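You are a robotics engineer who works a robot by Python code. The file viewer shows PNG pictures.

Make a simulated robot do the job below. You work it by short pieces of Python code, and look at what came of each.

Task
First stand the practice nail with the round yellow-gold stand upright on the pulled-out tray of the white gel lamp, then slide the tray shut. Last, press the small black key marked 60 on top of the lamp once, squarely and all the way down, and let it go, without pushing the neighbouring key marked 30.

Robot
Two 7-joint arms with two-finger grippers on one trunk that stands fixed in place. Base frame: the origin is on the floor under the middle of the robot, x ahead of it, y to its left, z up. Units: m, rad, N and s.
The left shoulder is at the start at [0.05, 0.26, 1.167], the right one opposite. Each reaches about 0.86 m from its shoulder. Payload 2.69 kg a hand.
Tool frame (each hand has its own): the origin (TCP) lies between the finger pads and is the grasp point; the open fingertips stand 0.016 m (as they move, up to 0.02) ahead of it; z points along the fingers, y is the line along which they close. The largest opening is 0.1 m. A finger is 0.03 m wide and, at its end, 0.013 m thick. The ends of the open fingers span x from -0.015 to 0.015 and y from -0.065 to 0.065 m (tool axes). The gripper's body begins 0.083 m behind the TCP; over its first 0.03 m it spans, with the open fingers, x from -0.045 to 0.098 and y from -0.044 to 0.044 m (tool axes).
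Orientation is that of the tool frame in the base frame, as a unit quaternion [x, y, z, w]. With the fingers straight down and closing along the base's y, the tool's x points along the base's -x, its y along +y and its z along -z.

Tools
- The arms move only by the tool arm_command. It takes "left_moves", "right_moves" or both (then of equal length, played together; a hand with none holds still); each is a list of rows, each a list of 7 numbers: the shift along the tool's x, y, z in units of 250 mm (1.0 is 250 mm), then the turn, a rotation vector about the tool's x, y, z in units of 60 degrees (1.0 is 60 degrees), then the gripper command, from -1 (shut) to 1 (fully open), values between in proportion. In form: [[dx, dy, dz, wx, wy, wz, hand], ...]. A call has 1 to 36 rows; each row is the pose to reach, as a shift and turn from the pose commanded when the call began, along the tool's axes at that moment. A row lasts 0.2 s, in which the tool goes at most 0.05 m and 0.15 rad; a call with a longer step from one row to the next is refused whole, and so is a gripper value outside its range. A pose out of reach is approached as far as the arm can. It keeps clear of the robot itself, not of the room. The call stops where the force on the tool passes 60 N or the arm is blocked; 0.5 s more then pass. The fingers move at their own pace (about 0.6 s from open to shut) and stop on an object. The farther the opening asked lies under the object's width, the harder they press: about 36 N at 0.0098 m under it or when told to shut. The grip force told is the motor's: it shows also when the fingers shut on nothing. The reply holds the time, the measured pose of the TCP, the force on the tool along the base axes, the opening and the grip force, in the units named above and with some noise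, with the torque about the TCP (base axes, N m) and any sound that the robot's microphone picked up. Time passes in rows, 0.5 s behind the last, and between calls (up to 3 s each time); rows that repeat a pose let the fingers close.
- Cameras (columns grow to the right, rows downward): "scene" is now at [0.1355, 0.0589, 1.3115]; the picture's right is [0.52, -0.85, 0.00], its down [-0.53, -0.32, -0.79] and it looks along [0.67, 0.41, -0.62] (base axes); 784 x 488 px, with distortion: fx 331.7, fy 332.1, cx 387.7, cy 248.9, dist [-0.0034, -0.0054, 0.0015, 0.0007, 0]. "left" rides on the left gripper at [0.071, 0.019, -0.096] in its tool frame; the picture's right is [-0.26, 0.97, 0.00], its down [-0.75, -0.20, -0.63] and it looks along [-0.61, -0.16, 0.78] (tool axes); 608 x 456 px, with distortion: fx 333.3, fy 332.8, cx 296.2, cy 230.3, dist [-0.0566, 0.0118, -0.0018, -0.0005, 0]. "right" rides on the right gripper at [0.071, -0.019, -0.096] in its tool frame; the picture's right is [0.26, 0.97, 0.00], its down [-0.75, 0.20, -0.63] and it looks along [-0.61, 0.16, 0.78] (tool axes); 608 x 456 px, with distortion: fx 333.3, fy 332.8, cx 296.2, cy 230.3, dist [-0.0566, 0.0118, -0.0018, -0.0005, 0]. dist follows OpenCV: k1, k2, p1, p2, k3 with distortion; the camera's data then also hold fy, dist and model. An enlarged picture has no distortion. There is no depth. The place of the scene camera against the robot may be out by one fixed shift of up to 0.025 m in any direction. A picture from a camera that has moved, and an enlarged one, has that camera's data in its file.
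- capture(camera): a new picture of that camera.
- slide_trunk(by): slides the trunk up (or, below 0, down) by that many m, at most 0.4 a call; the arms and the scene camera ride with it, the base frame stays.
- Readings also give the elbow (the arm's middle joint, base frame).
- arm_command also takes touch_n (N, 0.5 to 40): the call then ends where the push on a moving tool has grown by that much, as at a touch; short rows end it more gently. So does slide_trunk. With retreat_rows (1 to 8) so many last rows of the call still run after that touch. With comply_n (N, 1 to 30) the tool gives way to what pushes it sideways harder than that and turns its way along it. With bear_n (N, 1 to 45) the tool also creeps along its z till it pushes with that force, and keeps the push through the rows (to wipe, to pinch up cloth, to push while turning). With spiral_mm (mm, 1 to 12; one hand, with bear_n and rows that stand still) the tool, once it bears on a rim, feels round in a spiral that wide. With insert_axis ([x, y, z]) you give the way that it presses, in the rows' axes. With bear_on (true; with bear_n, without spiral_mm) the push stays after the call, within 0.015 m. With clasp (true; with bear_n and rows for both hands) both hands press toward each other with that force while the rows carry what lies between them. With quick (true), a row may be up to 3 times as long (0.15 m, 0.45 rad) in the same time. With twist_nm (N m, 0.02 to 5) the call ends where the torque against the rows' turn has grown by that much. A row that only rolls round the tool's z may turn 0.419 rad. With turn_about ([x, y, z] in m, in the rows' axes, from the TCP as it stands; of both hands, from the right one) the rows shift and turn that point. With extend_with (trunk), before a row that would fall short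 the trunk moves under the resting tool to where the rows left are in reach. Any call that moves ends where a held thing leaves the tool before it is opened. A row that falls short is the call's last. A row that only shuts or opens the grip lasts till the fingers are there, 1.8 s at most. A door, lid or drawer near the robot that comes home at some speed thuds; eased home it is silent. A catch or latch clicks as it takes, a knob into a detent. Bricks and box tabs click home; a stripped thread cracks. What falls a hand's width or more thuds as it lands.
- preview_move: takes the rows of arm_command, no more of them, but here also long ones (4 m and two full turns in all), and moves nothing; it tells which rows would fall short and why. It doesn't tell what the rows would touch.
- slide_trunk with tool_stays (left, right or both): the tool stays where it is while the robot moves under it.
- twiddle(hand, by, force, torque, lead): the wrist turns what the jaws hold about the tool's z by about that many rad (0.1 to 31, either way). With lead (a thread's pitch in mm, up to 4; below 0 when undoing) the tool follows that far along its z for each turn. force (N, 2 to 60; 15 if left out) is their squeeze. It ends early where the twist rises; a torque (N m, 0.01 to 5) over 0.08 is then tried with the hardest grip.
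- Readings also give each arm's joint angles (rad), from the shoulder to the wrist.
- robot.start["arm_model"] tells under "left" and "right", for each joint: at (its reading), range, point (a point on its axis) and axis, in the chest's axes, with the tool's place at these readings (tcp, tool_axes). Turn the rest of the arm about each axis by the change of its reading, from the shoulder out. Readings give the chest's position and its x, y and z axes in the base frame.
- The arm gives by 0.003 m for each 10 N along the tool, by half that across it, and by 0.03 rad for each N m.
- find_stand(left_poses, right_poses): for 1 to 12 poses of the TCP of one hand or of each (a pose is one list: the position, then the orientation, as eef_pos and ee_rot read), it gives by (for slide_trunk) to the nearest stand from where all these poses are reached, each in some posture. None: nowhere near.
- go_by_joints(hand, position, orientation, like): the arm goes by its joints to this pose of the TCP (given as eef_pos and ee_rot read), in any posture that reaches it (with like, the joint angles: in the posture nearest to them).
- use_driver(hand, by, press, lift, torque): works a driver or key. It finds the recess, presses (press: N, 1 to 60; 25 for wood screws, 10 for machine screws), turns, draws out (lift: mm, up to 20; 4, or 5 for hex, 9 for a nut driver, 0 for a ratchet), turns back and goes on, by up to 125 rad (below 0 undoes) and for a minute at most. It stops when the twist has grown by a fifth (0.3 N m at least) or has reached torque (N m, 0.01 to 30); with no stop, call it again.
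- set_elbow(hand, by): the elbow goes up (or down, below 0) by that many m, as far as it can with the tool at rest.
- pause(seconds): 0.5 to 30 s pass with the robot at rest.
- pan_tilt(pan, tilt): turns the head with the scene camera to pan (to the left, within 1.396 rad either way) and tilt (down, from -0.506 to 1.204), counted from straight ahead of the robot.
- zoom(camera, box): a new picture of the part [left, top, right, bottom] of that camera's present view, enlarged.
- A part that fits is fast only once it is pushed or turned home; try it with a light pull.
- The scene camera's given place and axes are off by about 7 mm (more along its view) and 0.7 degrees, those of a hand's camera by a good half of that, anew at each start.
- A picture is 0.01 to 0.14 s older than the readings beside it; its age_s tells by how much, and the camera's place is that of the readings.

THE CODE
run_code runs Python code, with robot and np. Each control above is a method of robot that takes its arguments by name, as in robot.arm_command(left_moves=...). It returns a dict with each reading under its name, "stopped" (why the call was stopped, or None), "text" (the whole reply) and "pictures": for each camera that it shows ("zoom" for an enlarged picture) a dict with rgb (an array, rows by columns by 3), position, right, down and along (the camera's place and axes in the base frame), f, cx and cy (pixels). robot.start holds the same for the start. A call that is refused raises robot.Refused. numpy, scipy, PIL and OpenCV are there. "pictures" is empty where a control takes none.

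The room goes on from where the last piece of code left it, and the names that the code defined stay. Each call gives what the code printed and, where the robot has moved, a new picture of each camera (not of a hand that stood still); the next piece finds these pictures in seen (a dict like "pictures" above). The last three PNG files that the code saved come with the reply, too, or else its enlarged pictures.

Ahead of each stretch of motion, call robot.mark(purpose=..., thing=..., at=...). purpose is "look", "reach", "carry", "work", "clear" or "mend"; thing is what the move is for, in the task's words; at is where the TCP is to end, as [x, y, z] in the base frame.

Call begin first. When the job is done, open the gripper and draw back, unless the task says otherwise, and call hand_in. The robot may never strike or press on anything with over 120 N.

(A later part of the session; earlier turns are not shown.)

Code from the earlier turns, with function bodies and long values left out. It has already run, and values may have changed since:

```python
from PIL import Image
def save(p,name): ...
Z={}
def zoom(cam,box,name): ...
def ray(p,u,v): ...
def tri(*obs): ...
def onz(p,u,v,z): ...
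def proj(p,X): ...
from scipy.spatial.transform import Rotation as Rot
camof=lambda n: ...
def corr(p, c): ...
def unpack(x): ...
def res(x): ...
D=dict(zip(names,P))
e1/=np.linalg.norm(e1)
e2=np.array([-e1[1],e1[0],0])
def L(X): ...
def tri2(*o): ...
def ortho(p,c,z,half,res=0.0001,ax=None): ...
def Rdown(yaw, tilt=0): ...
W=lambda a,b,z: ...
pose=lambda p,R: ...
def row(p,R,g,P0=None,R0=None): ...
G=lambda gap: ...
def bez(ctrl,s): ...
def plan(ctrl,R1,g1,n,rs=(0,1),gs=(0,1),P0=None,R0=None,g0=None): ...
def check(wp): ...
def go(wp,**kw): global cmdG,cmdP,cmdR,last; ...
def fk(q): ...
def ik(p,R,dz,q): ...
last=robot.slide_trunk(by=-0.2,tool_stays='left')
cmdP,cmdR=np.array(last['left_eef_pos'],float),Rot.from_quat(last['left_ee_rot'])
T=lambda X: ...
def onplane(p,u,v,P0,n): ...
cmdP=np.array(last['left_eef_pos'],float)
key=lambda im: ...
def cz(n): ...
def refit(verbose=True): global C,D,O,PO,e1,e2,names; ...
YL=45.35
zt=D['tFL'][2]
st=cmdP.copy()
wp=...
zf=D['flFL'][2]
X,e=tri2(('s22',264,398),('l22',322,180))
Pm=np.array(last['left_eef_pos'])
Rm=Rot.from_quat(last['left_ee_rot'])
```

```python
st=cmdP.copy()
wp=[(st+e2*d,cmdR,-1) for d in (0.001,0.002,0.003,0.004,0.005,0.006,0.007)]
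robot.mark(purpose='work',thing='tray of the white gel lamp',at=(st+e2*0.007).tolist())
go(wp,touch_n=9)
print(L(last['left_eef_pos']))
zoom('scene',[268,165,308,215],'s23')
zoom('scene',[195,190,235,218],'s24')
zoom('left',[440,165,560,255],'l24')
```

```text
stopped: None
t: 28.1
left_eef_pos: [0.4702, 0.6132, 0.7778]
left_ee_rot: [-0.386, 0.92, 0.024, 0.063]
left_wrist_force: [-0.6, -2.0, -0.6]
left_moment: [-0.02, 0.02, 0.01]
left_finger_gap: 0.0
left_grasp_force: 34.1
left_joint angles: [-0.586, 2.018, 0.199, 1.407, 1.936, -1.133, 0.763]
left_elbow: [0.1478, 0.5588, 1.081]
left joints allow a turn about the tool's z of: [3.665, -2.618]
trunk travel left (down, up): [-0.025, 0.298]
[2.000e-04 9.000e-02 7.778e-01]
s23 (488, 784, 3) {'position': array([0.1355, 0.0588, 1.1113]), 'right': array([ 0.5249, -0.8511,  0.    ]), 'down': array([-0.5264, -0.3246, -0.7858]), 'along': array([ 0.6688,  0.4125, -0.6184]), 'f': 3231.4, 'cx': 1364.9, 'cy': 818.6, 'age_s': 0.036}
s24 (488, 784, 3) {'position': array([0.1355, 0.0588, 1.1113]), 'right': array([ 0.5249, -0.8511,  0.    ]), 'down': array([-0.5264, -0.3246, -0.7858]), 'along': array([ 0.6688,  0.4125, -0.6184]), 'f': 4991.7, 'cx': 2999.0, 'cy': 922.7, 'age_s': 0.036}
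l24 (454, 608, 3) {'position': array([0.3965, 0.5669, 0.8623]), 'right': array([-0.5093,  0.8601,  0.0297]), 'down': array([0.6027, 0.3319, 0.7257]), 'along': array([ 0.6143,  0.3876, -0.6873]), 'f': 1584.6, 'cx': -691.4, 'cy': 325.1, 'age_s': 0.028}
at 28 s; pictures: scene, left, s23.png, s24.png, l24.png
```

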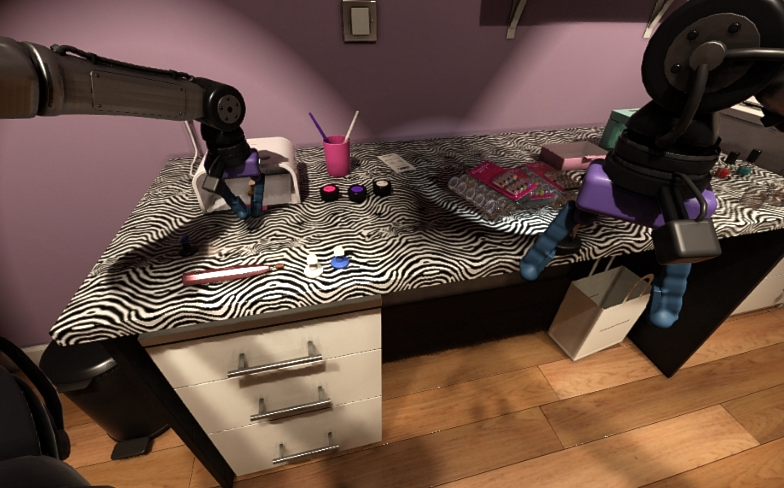

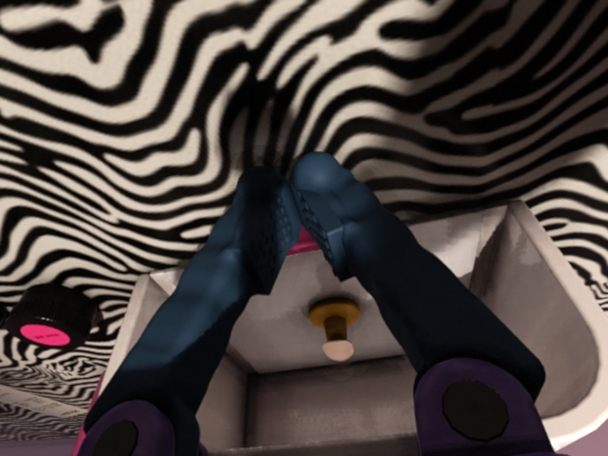

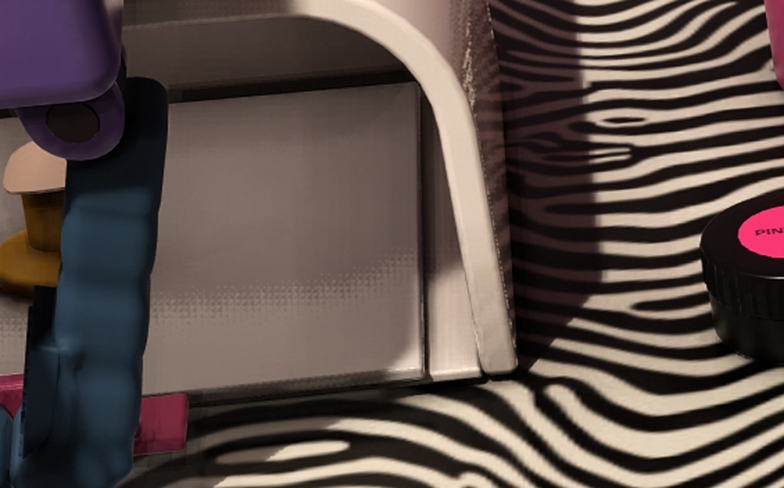

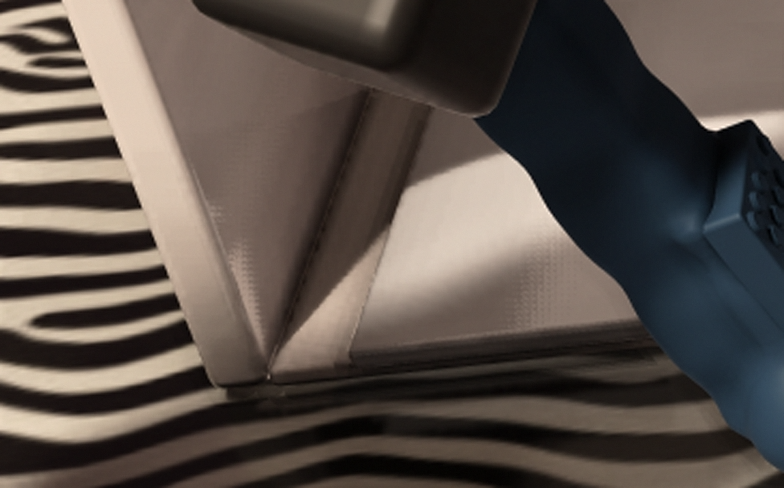

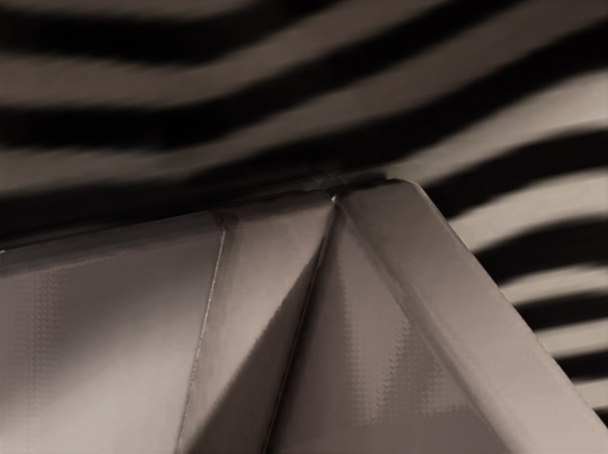

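```python
mid=W(0.034,0.098,0.897)
wp=plan([W(0,0.068,0.782),W(0.008,0.055,0.88),mid],Rdown(YL,2),-1,8,rs=(0.3,1))
print([L(w[0]).round(3).tolist() for w in wp],check(wp))
pv=robot.preview_move(left_moves=[row(*w) for w in wp])['text'];print(pv)
if 'every row' in pv:
    robot.mark(purpose='clear',thing='tray of the white gel lamp',at=mid.tolist())
    go(wp)
    zoom('scene',[190,120,305,225],'s25')
    Z['l25']=robot.capture(camera='left')['pictures']['left']
    print(proj(cz('l25'),W(0.042,0.164,0.848)))
```

```text
[[0.001, 0.082, 0.785], [0.002, 0.075, 0.8], [0.005, 0.071, 0.82], [0.009, 0.07, 0.842], [0.015, 0.073, 0.864], [0.022, 0.08, 0.882], [0.029, 0.09, 0.893], [0.034, 0.098, 0.897]] (np.float64(0.0228310332420741), 0.023897146809452506)
every row is in reach
stopped: None
t: 30.1
left_eef_pos: [0.4995, 0.5948, 0.8956]
left_ee_rot: [-0.386, 0.922, 0.007, 0.016]
left_wrist_force: [0.0, 0.3, -0.4]
left_moment: [0.0, 0.02, -0.02]
left_finger_gap: 0.0
left_grasp_force: 34.4
left_joint angles: [-0.627, 2.201, 0.351, 1.131, 2.161, -1.449, 0.634]
left_elbow: [0.1807, 0.5229, 1.12]
left joints allow a turn about the tool's z of: [3.665, -2.618]
trunk travel left (down, up): [-0.025, 0.298]
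s25 (488, 784, 3) {'position': array([0.1354, 0.0589, 1.1113]), 'right': array([ 5.249e-01, -8.512e-01,  1.000e-04]), 'down': array([-0.5263, -0.3246, -0.7859]), 'along': array([ 0.6689,  0.4124, -0.6184]), 'f': 1532.2, 'cx': 1042.2, 'cy': 598.7, 'age_s': 0.045}
[310.21367418 256.01132772]
at 30 s; pictures: scene, left, s25.png
```

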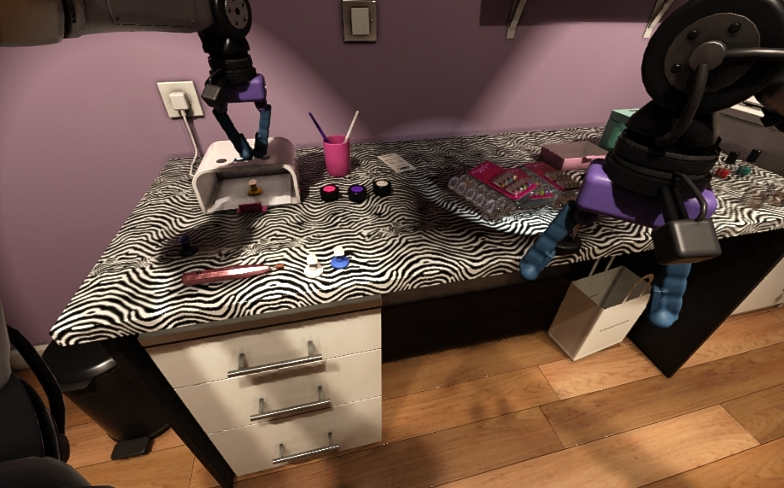

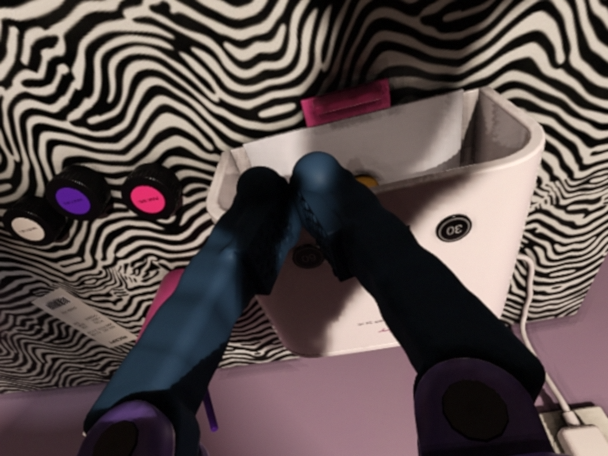

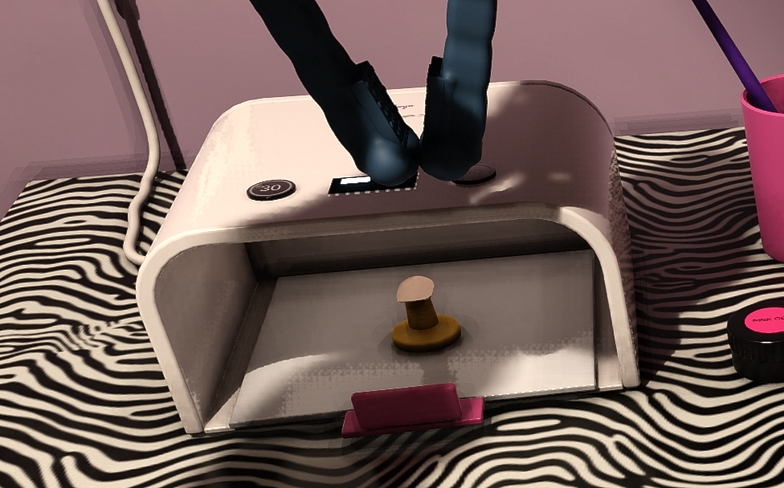

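```python
p=zoom('left',[268,226,348,286],'l26')
Image.fromarray((255*(np.asarray(p['rgb'])/255.)**0.55).astype(np.uint8)).save('l26.png')
zoom('left',[414,198,494,258],'l27')
zoom('scene',[212,140,282,172],'s26')
```

```text
l26 (454, 608, 3) {'position': array([0.4344, 0.5563, 0.9879]), 'right': array([-0.5074,  0.8616,  0.0077]), 'down': array([0.6524, 0.3784, 0.6567]), 'along': array([ 0.5629,  0.3382, -0.7541]), 'f': 2509.1, 'cx': 214.3, 'cy': 32.5, 'age_s': 0.037}
l27 (454, 608, 3) {'position': array([0.4344, 0.5563, 0.9879]), 'right': array([-0.5074,  0.8616,  0.0077]), 'down': array([0.6524, 0.3784, 0.6567]), 'along': array([ 0.5629,  0.3382, -0.7541]), 'f': 2433.3, 'cx': -866.6, 'cy': 242.3, 'age_s': 0.037}
s26 (488, 784, 3) {'position': array([0.1354, 0.0589, 1.1113]), 'right': array([ 5.249e-01, -8.512e-01,  1.000e-04]), 'down': array([-0.5263, -0.3246, -0.7859]), 'along': array([ 0.6689,  0.4124, -0.6184]), 'f': 3686.4, 'cx': 1960.9, 'cy': 1280.1, 'age_s': 0.045}
at 30 s; pictures: l26.png, l27.png, s26.png
```

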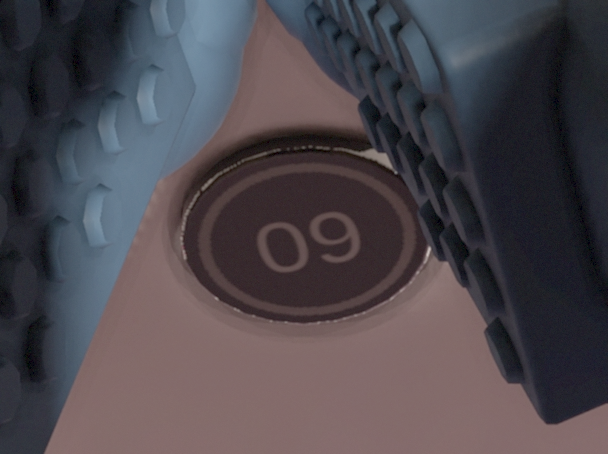

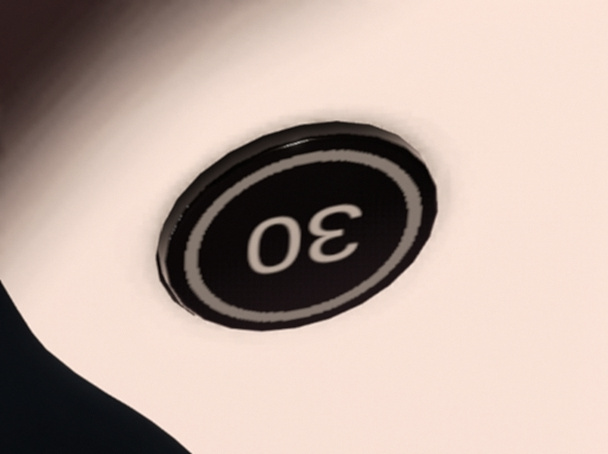

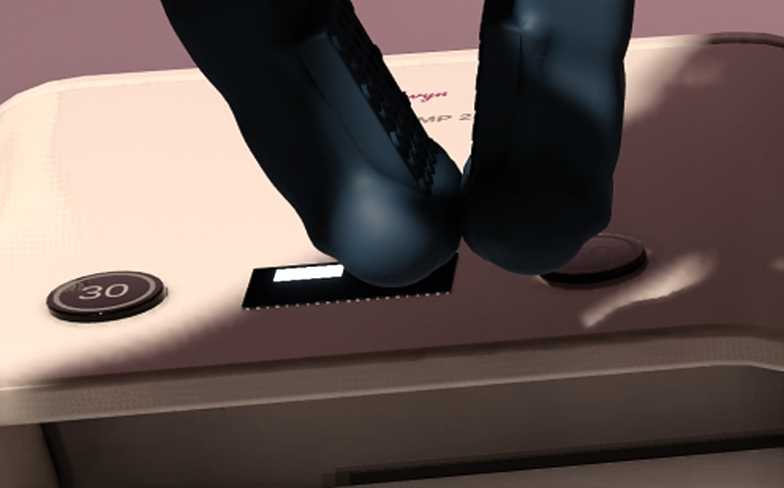

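```python
Pm=np.array(last['left_eef_pos']);Rm=Rot.from_quat(last['left_ee_rot'])
zk=D['k60'][2]
k_l=onz(cz('l26'),308,239,zk);k_s=onz(cz('s26'),594,255,zk);k_s2=onz(cz('s20'),473,131,zk)
print('60',k_l,L(k_l),L(k_s),L(k_s2),tri2(('l26',308,239),('s26',594,255)))
print('30',L(onz(cz('l27'),303,237,zk)),L(onz(cz('s26'),106,291,zk)),tri2(('l27',303,237),('s26',106,291)))
print('diam',np.linalg.norm(onz(cz('l26'),183,242,zk)-onz(cz('l26'),432,232,zk)))
a=onz(cz('l26'),305,149,zk);c,d=ray(cz('l26'),302,130);t=((a-c)[:2]@d[:2])/(d[:2]@d[:2]);print('proud',zk-(c+d*t)[2])
for o in([('s26',388,228),('l25',317,174)],[('s26',531,216),('l25',262,189)]):
    X,e=tri2(*o);print('ball',T(X),e)
# fingertip balls from the hand camera alone, at tool z=0.011
for uv in((317,174),(262,189)): print(T(onplane(cz('l25'),*uv,Pm+Rm.apply([0,0,0.011]),Rm.apply([0,0,1]))))
print('groove',T(onplane(cz('l26'),262,3,Pm+Rm.apply([0,0,0.011]),Rm.apply([0,0,1]))))
print('scene groove',T(onplane(cz('s26'),462,218,Pm+Rm.apply([0.011,0,0]),Rm.apply([1,0,0]))))
```

```text
60 [0.5535 0.6364 0.8481] [0.0432 0.165  0.8481] [0.0425 0.1643 0.8481] [0.0423 0.1589 0.8481] (array([0.5529, 0.6364, 0.8482]), [0.0004, 0.0004])
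30 [-0.0413  0.1653  0.8481] [-0.0418  0.1653  0.8481] (array([0.4935, 0.6963, 0.848 ]), [0.0003, 0.0003])
diam 0.019665706191235473
proud 0.0021053766650287464
ball [0.0113 0.0116 0.0093] [0.0002, 0.0002]
ball [ 0.0099 -0.0097  0.01  ] [0.0003, 0.0003]
[0.0103 0.0114 0.011 ]
[ 0.0095 -0.0097  0.011 ]
groove [-0.0116  0.0004  0.011 ]
scene groove [0.011  0.0004 0.0088]
at 30 s; pictures: none, as the robot has not moved
```

```python
K60=np.array([0.5532,0.6364,0.8481])
Rk=Rdown(YL,5)*Rot.from_rotvec([np.radians(4),0,0])
ct=np.array([0.0118,0.0112,0.0192])
tk=K60-Rk.apply(ct);print(tk,L(tk),[Rk.apply([x,y,0.0192])[2].round(4) for x in(0.012,-0.012) for y in(0.011,-0.011)])
hv=tk+[0,0,0.009]
wp=plan([hv+[0,0,0.022],hv],Rk,-1,6,rs=(0,0.85))
print([L(w[0]).round(3).tolist() for w in wp],check(wp))
ext=[(tk-[0,0,d],Rk,-1) for d in(0,0.005,0.01)]
pv=robot.preview_move(left_moves=[row(*w) for w in wp+ext])['text'];print(pv)
if 'every row' in pv:
    robot.mark(purpose='reach',thing='small black key marked 60',at=hv.tolist())
    go(wp)
    zoom('scene',[238,138,290,170],'s27')
    p=zoom('left',[240,130,380,235],'l28')
    Image.fromarray((255*(np.asarray(p['rgb'])/255.)**0.6).astype(np.uint8)).save('l28.png')
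    Z['l29']=robot.capture(camera='left')['pictures']['left']
```

```text
[0.56723578 0.63661606 0.86898708] [0.0528 0.1748 0.869 ] [np.float64(-0.0209), np.float64(-0.0194), np.float64(-0.0188), np.float64(-0.0173)]
[[0.036, 0.107, 0.897], [0.04, 0.122, 0.897], [0.044, 0.14, 0.896], [0.049, 0.158, 0.893], [0.052, 0.171, 0.886], [0.053, 0.175, 0.878]] (np.float64(0.01865604864720239), 0.022450307175078035)
every row is in reach
stopped: None
t: 31.7
left_eef_pos: [0.5666, 0.6381, 0.8753]
left_ee_rot: [-0.386, 0.921, -0.014, 0.053]
left_wrist_force: [0.9, 0.0, -0.1]
left_moment: [0.01, 0.03, 0.01]
left_finger_gap: 0.0
left_grasp_force: 34.0
left_joint angles: [-1.018, 2.327, 0.515, 0.618, 2.318, -1.44, 0.382]
left_elbow: [0.2581, 0.4934, 1.0755]
left joints allow a turn about the tool's z of: [3.316, -2.618]
trunk travel left (down, up): [-0.025, 0.298]
s27 (488, 784, 3) {'position': array([0.1355, 0.0589, 1.1113]), 'right': array([ 0.5249, -0.8512,  0.    ]), 'down': array([-0.5264, -0.3246, -0.7858]), 'along': array([ 0.6689,  0.4125, -0.6185]), 'f': 4959.2, 'cx': 2247.2, 'cy': 1666.5, 'age_s': 0.036}
l28 (454, 608, 3) {'position': array([0.4936, 0.6003, 0.9639]), 'right': array([-0.5058,  0.8616, -0.0414]), 'down': array([0.5973, 0.3845, 0.7038]), 'along': array([ 0.6224,  0.3312, -0.7092]), 'f': 1429.6, 'cx': 243.7, 'cy': 433.8, 'age_s': 0.027}
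at 32 s; pictures: scene, left, s27.png, l28.png
```

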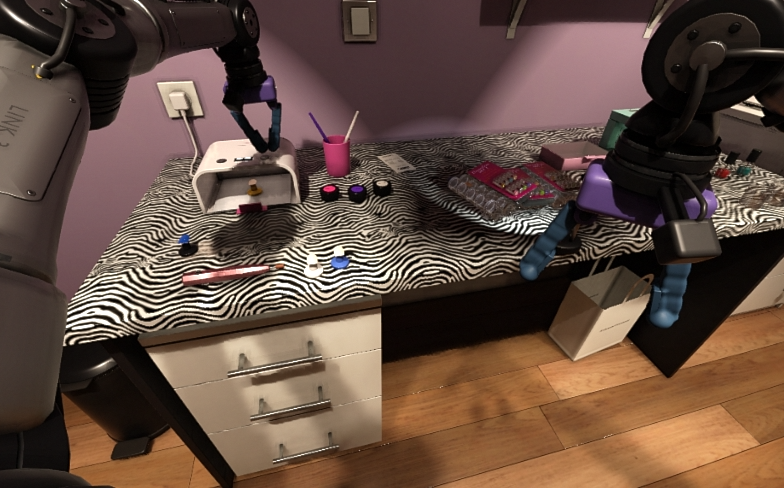

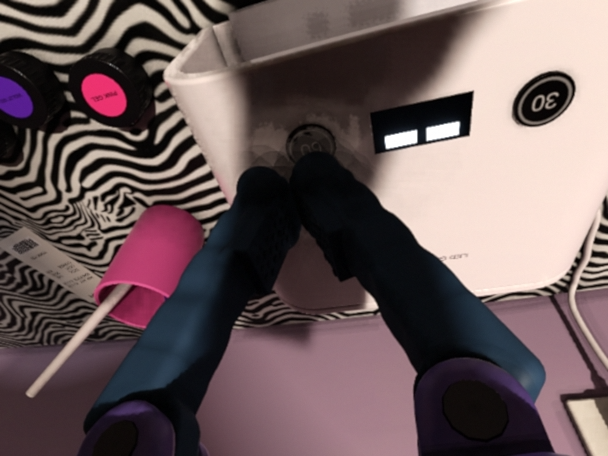

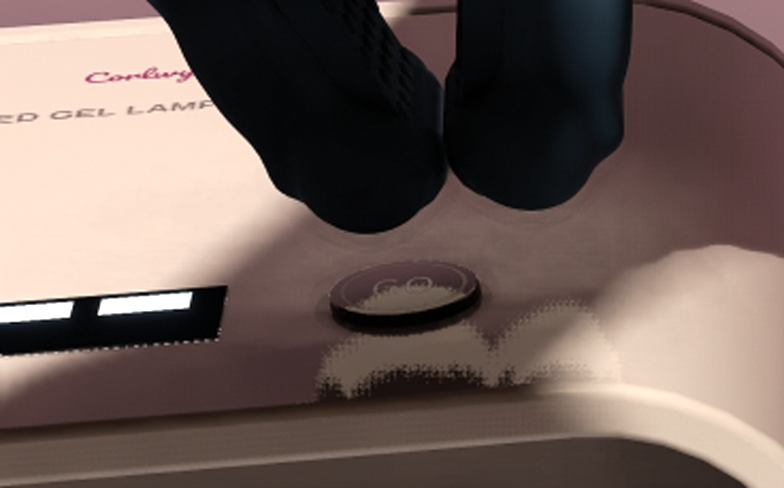

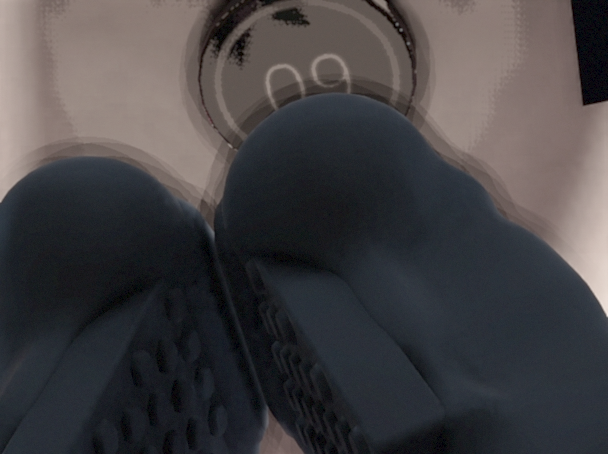

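```python
Pm=np.array(last['left_eef_pos']);Rm=Rot.from_quat(last['left_ee_rot'])
Kx,e=tri2(('l28',308,84),('s27',405,287));print('key',Kx,L(Kx),e,L(onz(cz('l28'),308,84,0.8481)))
B,e=tri2(('l28',335,200),('s27',366,158));print('ball',B,L(B),T(B),e)
print('contact by kinematics',L(Pm+Rm.apply(ct)))
```

```text
key [0.5525 0.6367 0.8481] [0.0423 0.1645 0.8481] [0.0002, 0.0002] [0.0425 0.1646 0.8481]
ball [0.5518 0.6386 0.8659] [0.0405 0.1654 0.8659] [0.0108 0.0115 0.0077] [0.0003, 0.0003]
contact by kinematics [0.0415 0.1654 0.8544]
at 32 s; pictures: none, as the robot has not moved
```

```python
st=cmdP+0.0014*e1-0.0004*e2
ds=[0.003,0.005,0.0065,0.008,0.009,0.010,0.011,0.012,0.013,0.014,0.015,0.016,0.017,0.018]
wp=[(st-[0,0,d],cmdR,-1) for d in ds]+[(st-[0,0,d],cmdR,-1) for d in(0.010,-0.002,-0.012)]
robot.mark(purpose='work',thing='small black key marked 60',at=(st-[0,0,0.011]).tolist())
go(wp,touch_n=12,retreat_rows=3)
print(last['text'])
zoom('scene',[190,120,305,225],'s28')
zoom('left',[250,60,600,260],'l30')
```

```text
stopped: None
t: 36.2
left_eef_pos: [0.5684, 0.6359, 0.8979]
left_ee_rot: [-0.386, 0.921, -0.014, 0.053]
left_wrist_force: [0.2, 0.1, -0.5]
left_moment: [0.04, -0.01, 0.01]
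left_finger_gap: 0.0
left_grasp_force: 34.0
left_joint angles: [-1.0, 2.342, 0.527, 0.585, 2.311, -1.485, 0.377]
left_elbow: [0.2614, 0.4897, 1.082]
left joints allow a turn about the tool's z of: [3.316, -2.618]
a touch in row 14; it went on from row 15
trunk travel left (down, up): [-0.025, 0.298]
heard: click
t: 36.2
left_eef_pos: [0.5684, 0.6359, 0.8979]
left_ee_rot: [-0.386, 0.921, -0.014, 0.053]
left_wrist_force: [0.2, 0.1, -0.5]
left_moment: [0.04, -0.01, 0.01]
left_finger_gap: 0.0
left_grasp_force: 34.0
left_joint angles: [-1.0, 2.342, 0.527, 0.585, 2.311, -1.485, 0.377]
left_elbow: [0.2614, 0.4897, 1.082]
right_eef_pos: [0.4448, 0.0274, 0.8891]
right_ee_rot: [-0.001, 1.0, 0.0, 0.0]
right_wrist_force: [0.8, -0.7, -0.1]
right_moment: [0.02, 0.0, -0.01]
right_finger_gap: 0.1001
right_grasp_force: 0.0
right_joint angles: [1.932, 0.126, -1.63, 1.492, -1.213, 1.587, -1.782]
right_elbow: [0.3591, -0.2813, 1.0836]
left joints allow a turn about the tool's z of: [3.316, -2.618]
a touch in row 14; it went on from row 15
trunk travel left (down, up): [-0.025, 0.298]
chest position: [0.0006, 0.0003, 0.9668]
chest axes: [[1.0, 0.0, 0.0001], [0.0, 1.0, 0.0], [-0.0001, 0.0, 1.0]]
head pan, tilt: [0.553, 0.667]
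heard: click
s28 (488, 784, 3) {'position': array([0.1354, 0.0589, 1.1113]), 'right': array([ 5.249e-01, -8.511e-01,  1.000e-04]), 'down': array([-0.5263, -0.3246, -0.7859]), 'along': array([ 0.6689,  0.4125, -0.6184]), 'f': 1532.2, 'cx': 1042.2, 'cy': 598.7, 'age_s': 0.039}
l30 (454, 608, 3) {'position': array([0.4934, 0.5971, 0.984 ]), 'right': array([-0.506 ,  0.8616, -0.0409]), 'down': array([0.5957, 0.3833, 0.7059]), 'along': array([ 0.6238,  0.3329, -0.7071]), 'f': 552.2, 'cx': 77.5, 'cy': 348.9, 'age_s': 0.03}
at 36 s; pictures: scene, left, s28.png, l30.png
```

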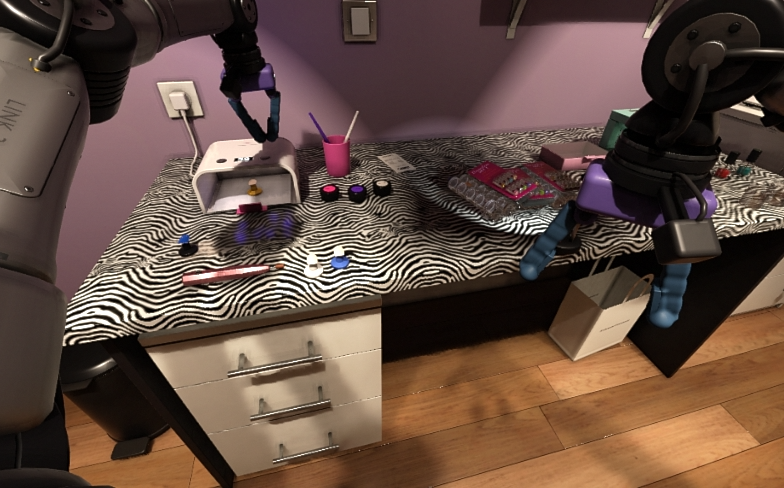

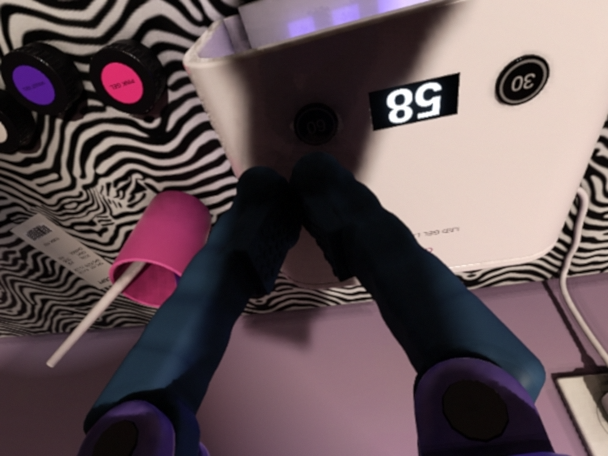

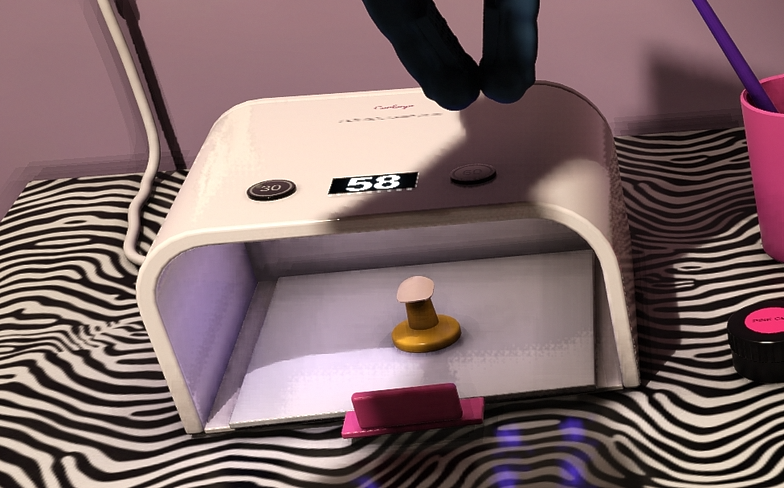

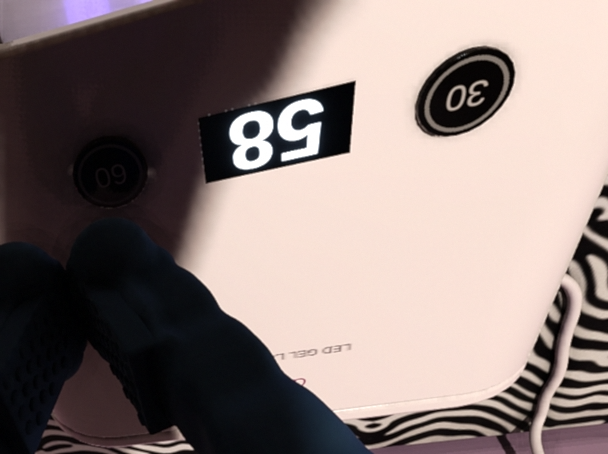

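```python
cmdP,cmdR=np.array(last['left_eef_pos'],float),Rot.from_quat(last['left_ee_rot'])
end=W(0.03,0.02,0.99)
wp=plan([W(0.05,0.15,0.96),end],Rdown(YL),1,7,gs=(0.2,0.9))
pv=robot.preview_move(left_moves=[row(*w) for w in wp])['text'];print(pv,check(wp))
if 'every row' in pv:
    robot.mark(purpose='clear',thing='small black key marked 60',at=end.tolist())
    go(wp)
    zoom('scene',[170,120,400,300],'s29')
    zoom('scene',[190,120,305,225],'s30')
```

```text
every row is in reach (np.float64(0.03546814398326516), 0.020660738948424465)
stopped: None
t: 38.0
left_eef_pos: [0.4411, 0.5459, 0.986]
left_ee_rot: [-0.383, 0.924, -0.001, 0.003]
left_wrist_force: [-0.7, 0.2, -0.6]
left_moment: [-0.03, 0.01, 0.01]
left_finger_gap: 0.0992
left_grasp_force: 0.0
left_joint angles: [-0.29, 2.175, 0.333, 1.349, 2.136, -1.672, 0.787]
left_elbow: [0.1246, 0.5274, 1.1462]
left joints allow a turn about the tool's z of: [3.84, -2.443]
trunk travel left (down, up): [-0.025, 0.298]
s29 (488, 784, 3) {'position': array([0.1355, 0.0589, 1.1115]), 'right': array([ 5.249e-01, -8.511e-01,  1.000e-04]), 'down': array([-0.5263, -0.3247, -0.7858]), 'along': array([ 0.6689,  0.4125, -0.6184]), 'f': 896.0, 'cx': 671.3, 'cy': 350.5, 'age_s': 0.047}
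s30 (488, 784, 3) {'position': array([0.1355, 0.0589, 1.1115]), 'right': array([ 5.249e-01, -8.511e-01,  1.000e-04]), 'down': array([-0.5263, -0.3247, -0.7858]), 'along': array([ 0.6689,  0.4125, -0.6184]), 'f': 1532.2, 'cx': 1042.2, 'cy': 598.7, 'age_s': 0.047}
at 38 s; pictures: scene, left, s29.png, s30.png
```

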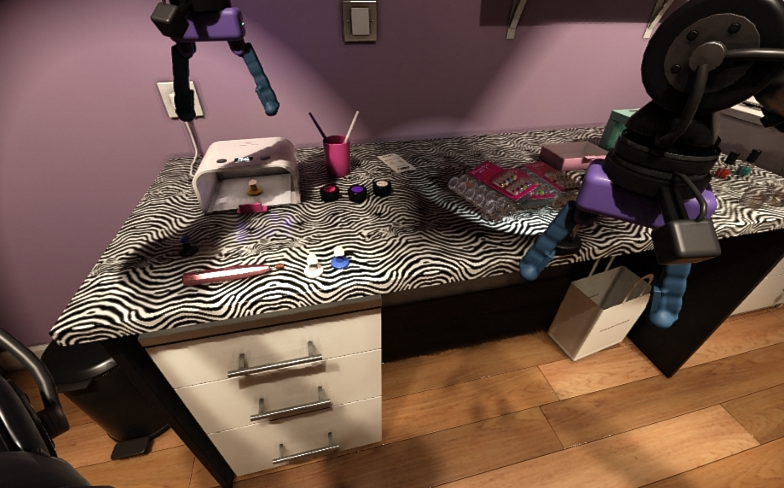

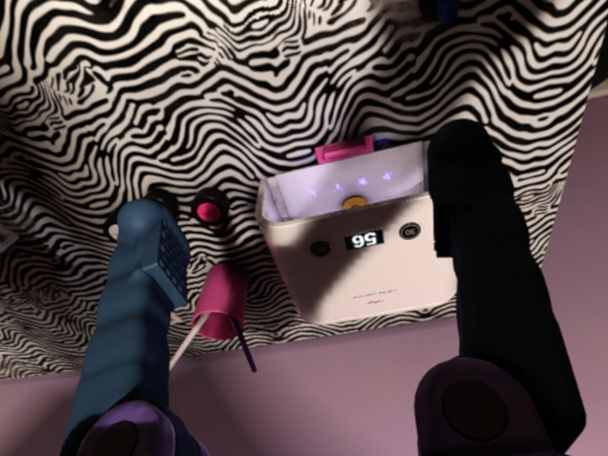

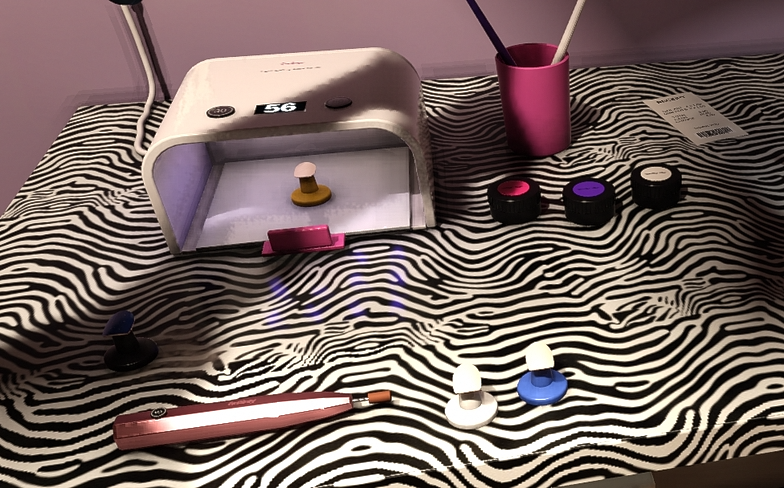

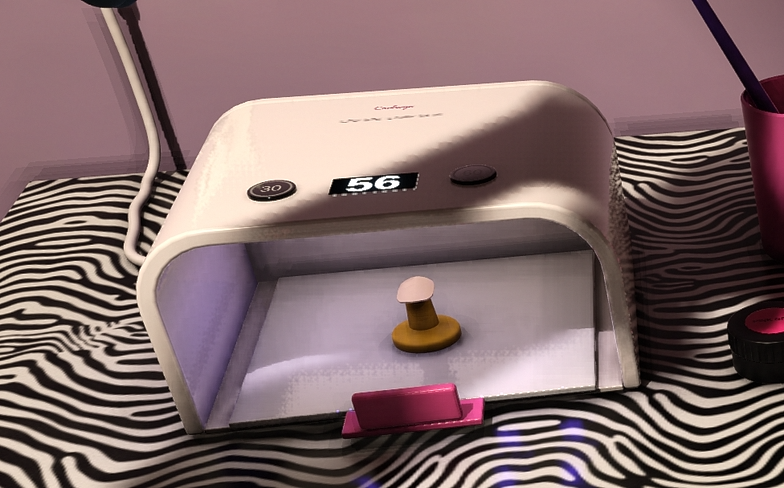

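Request:
hand_in()

```text
Handed in.
```

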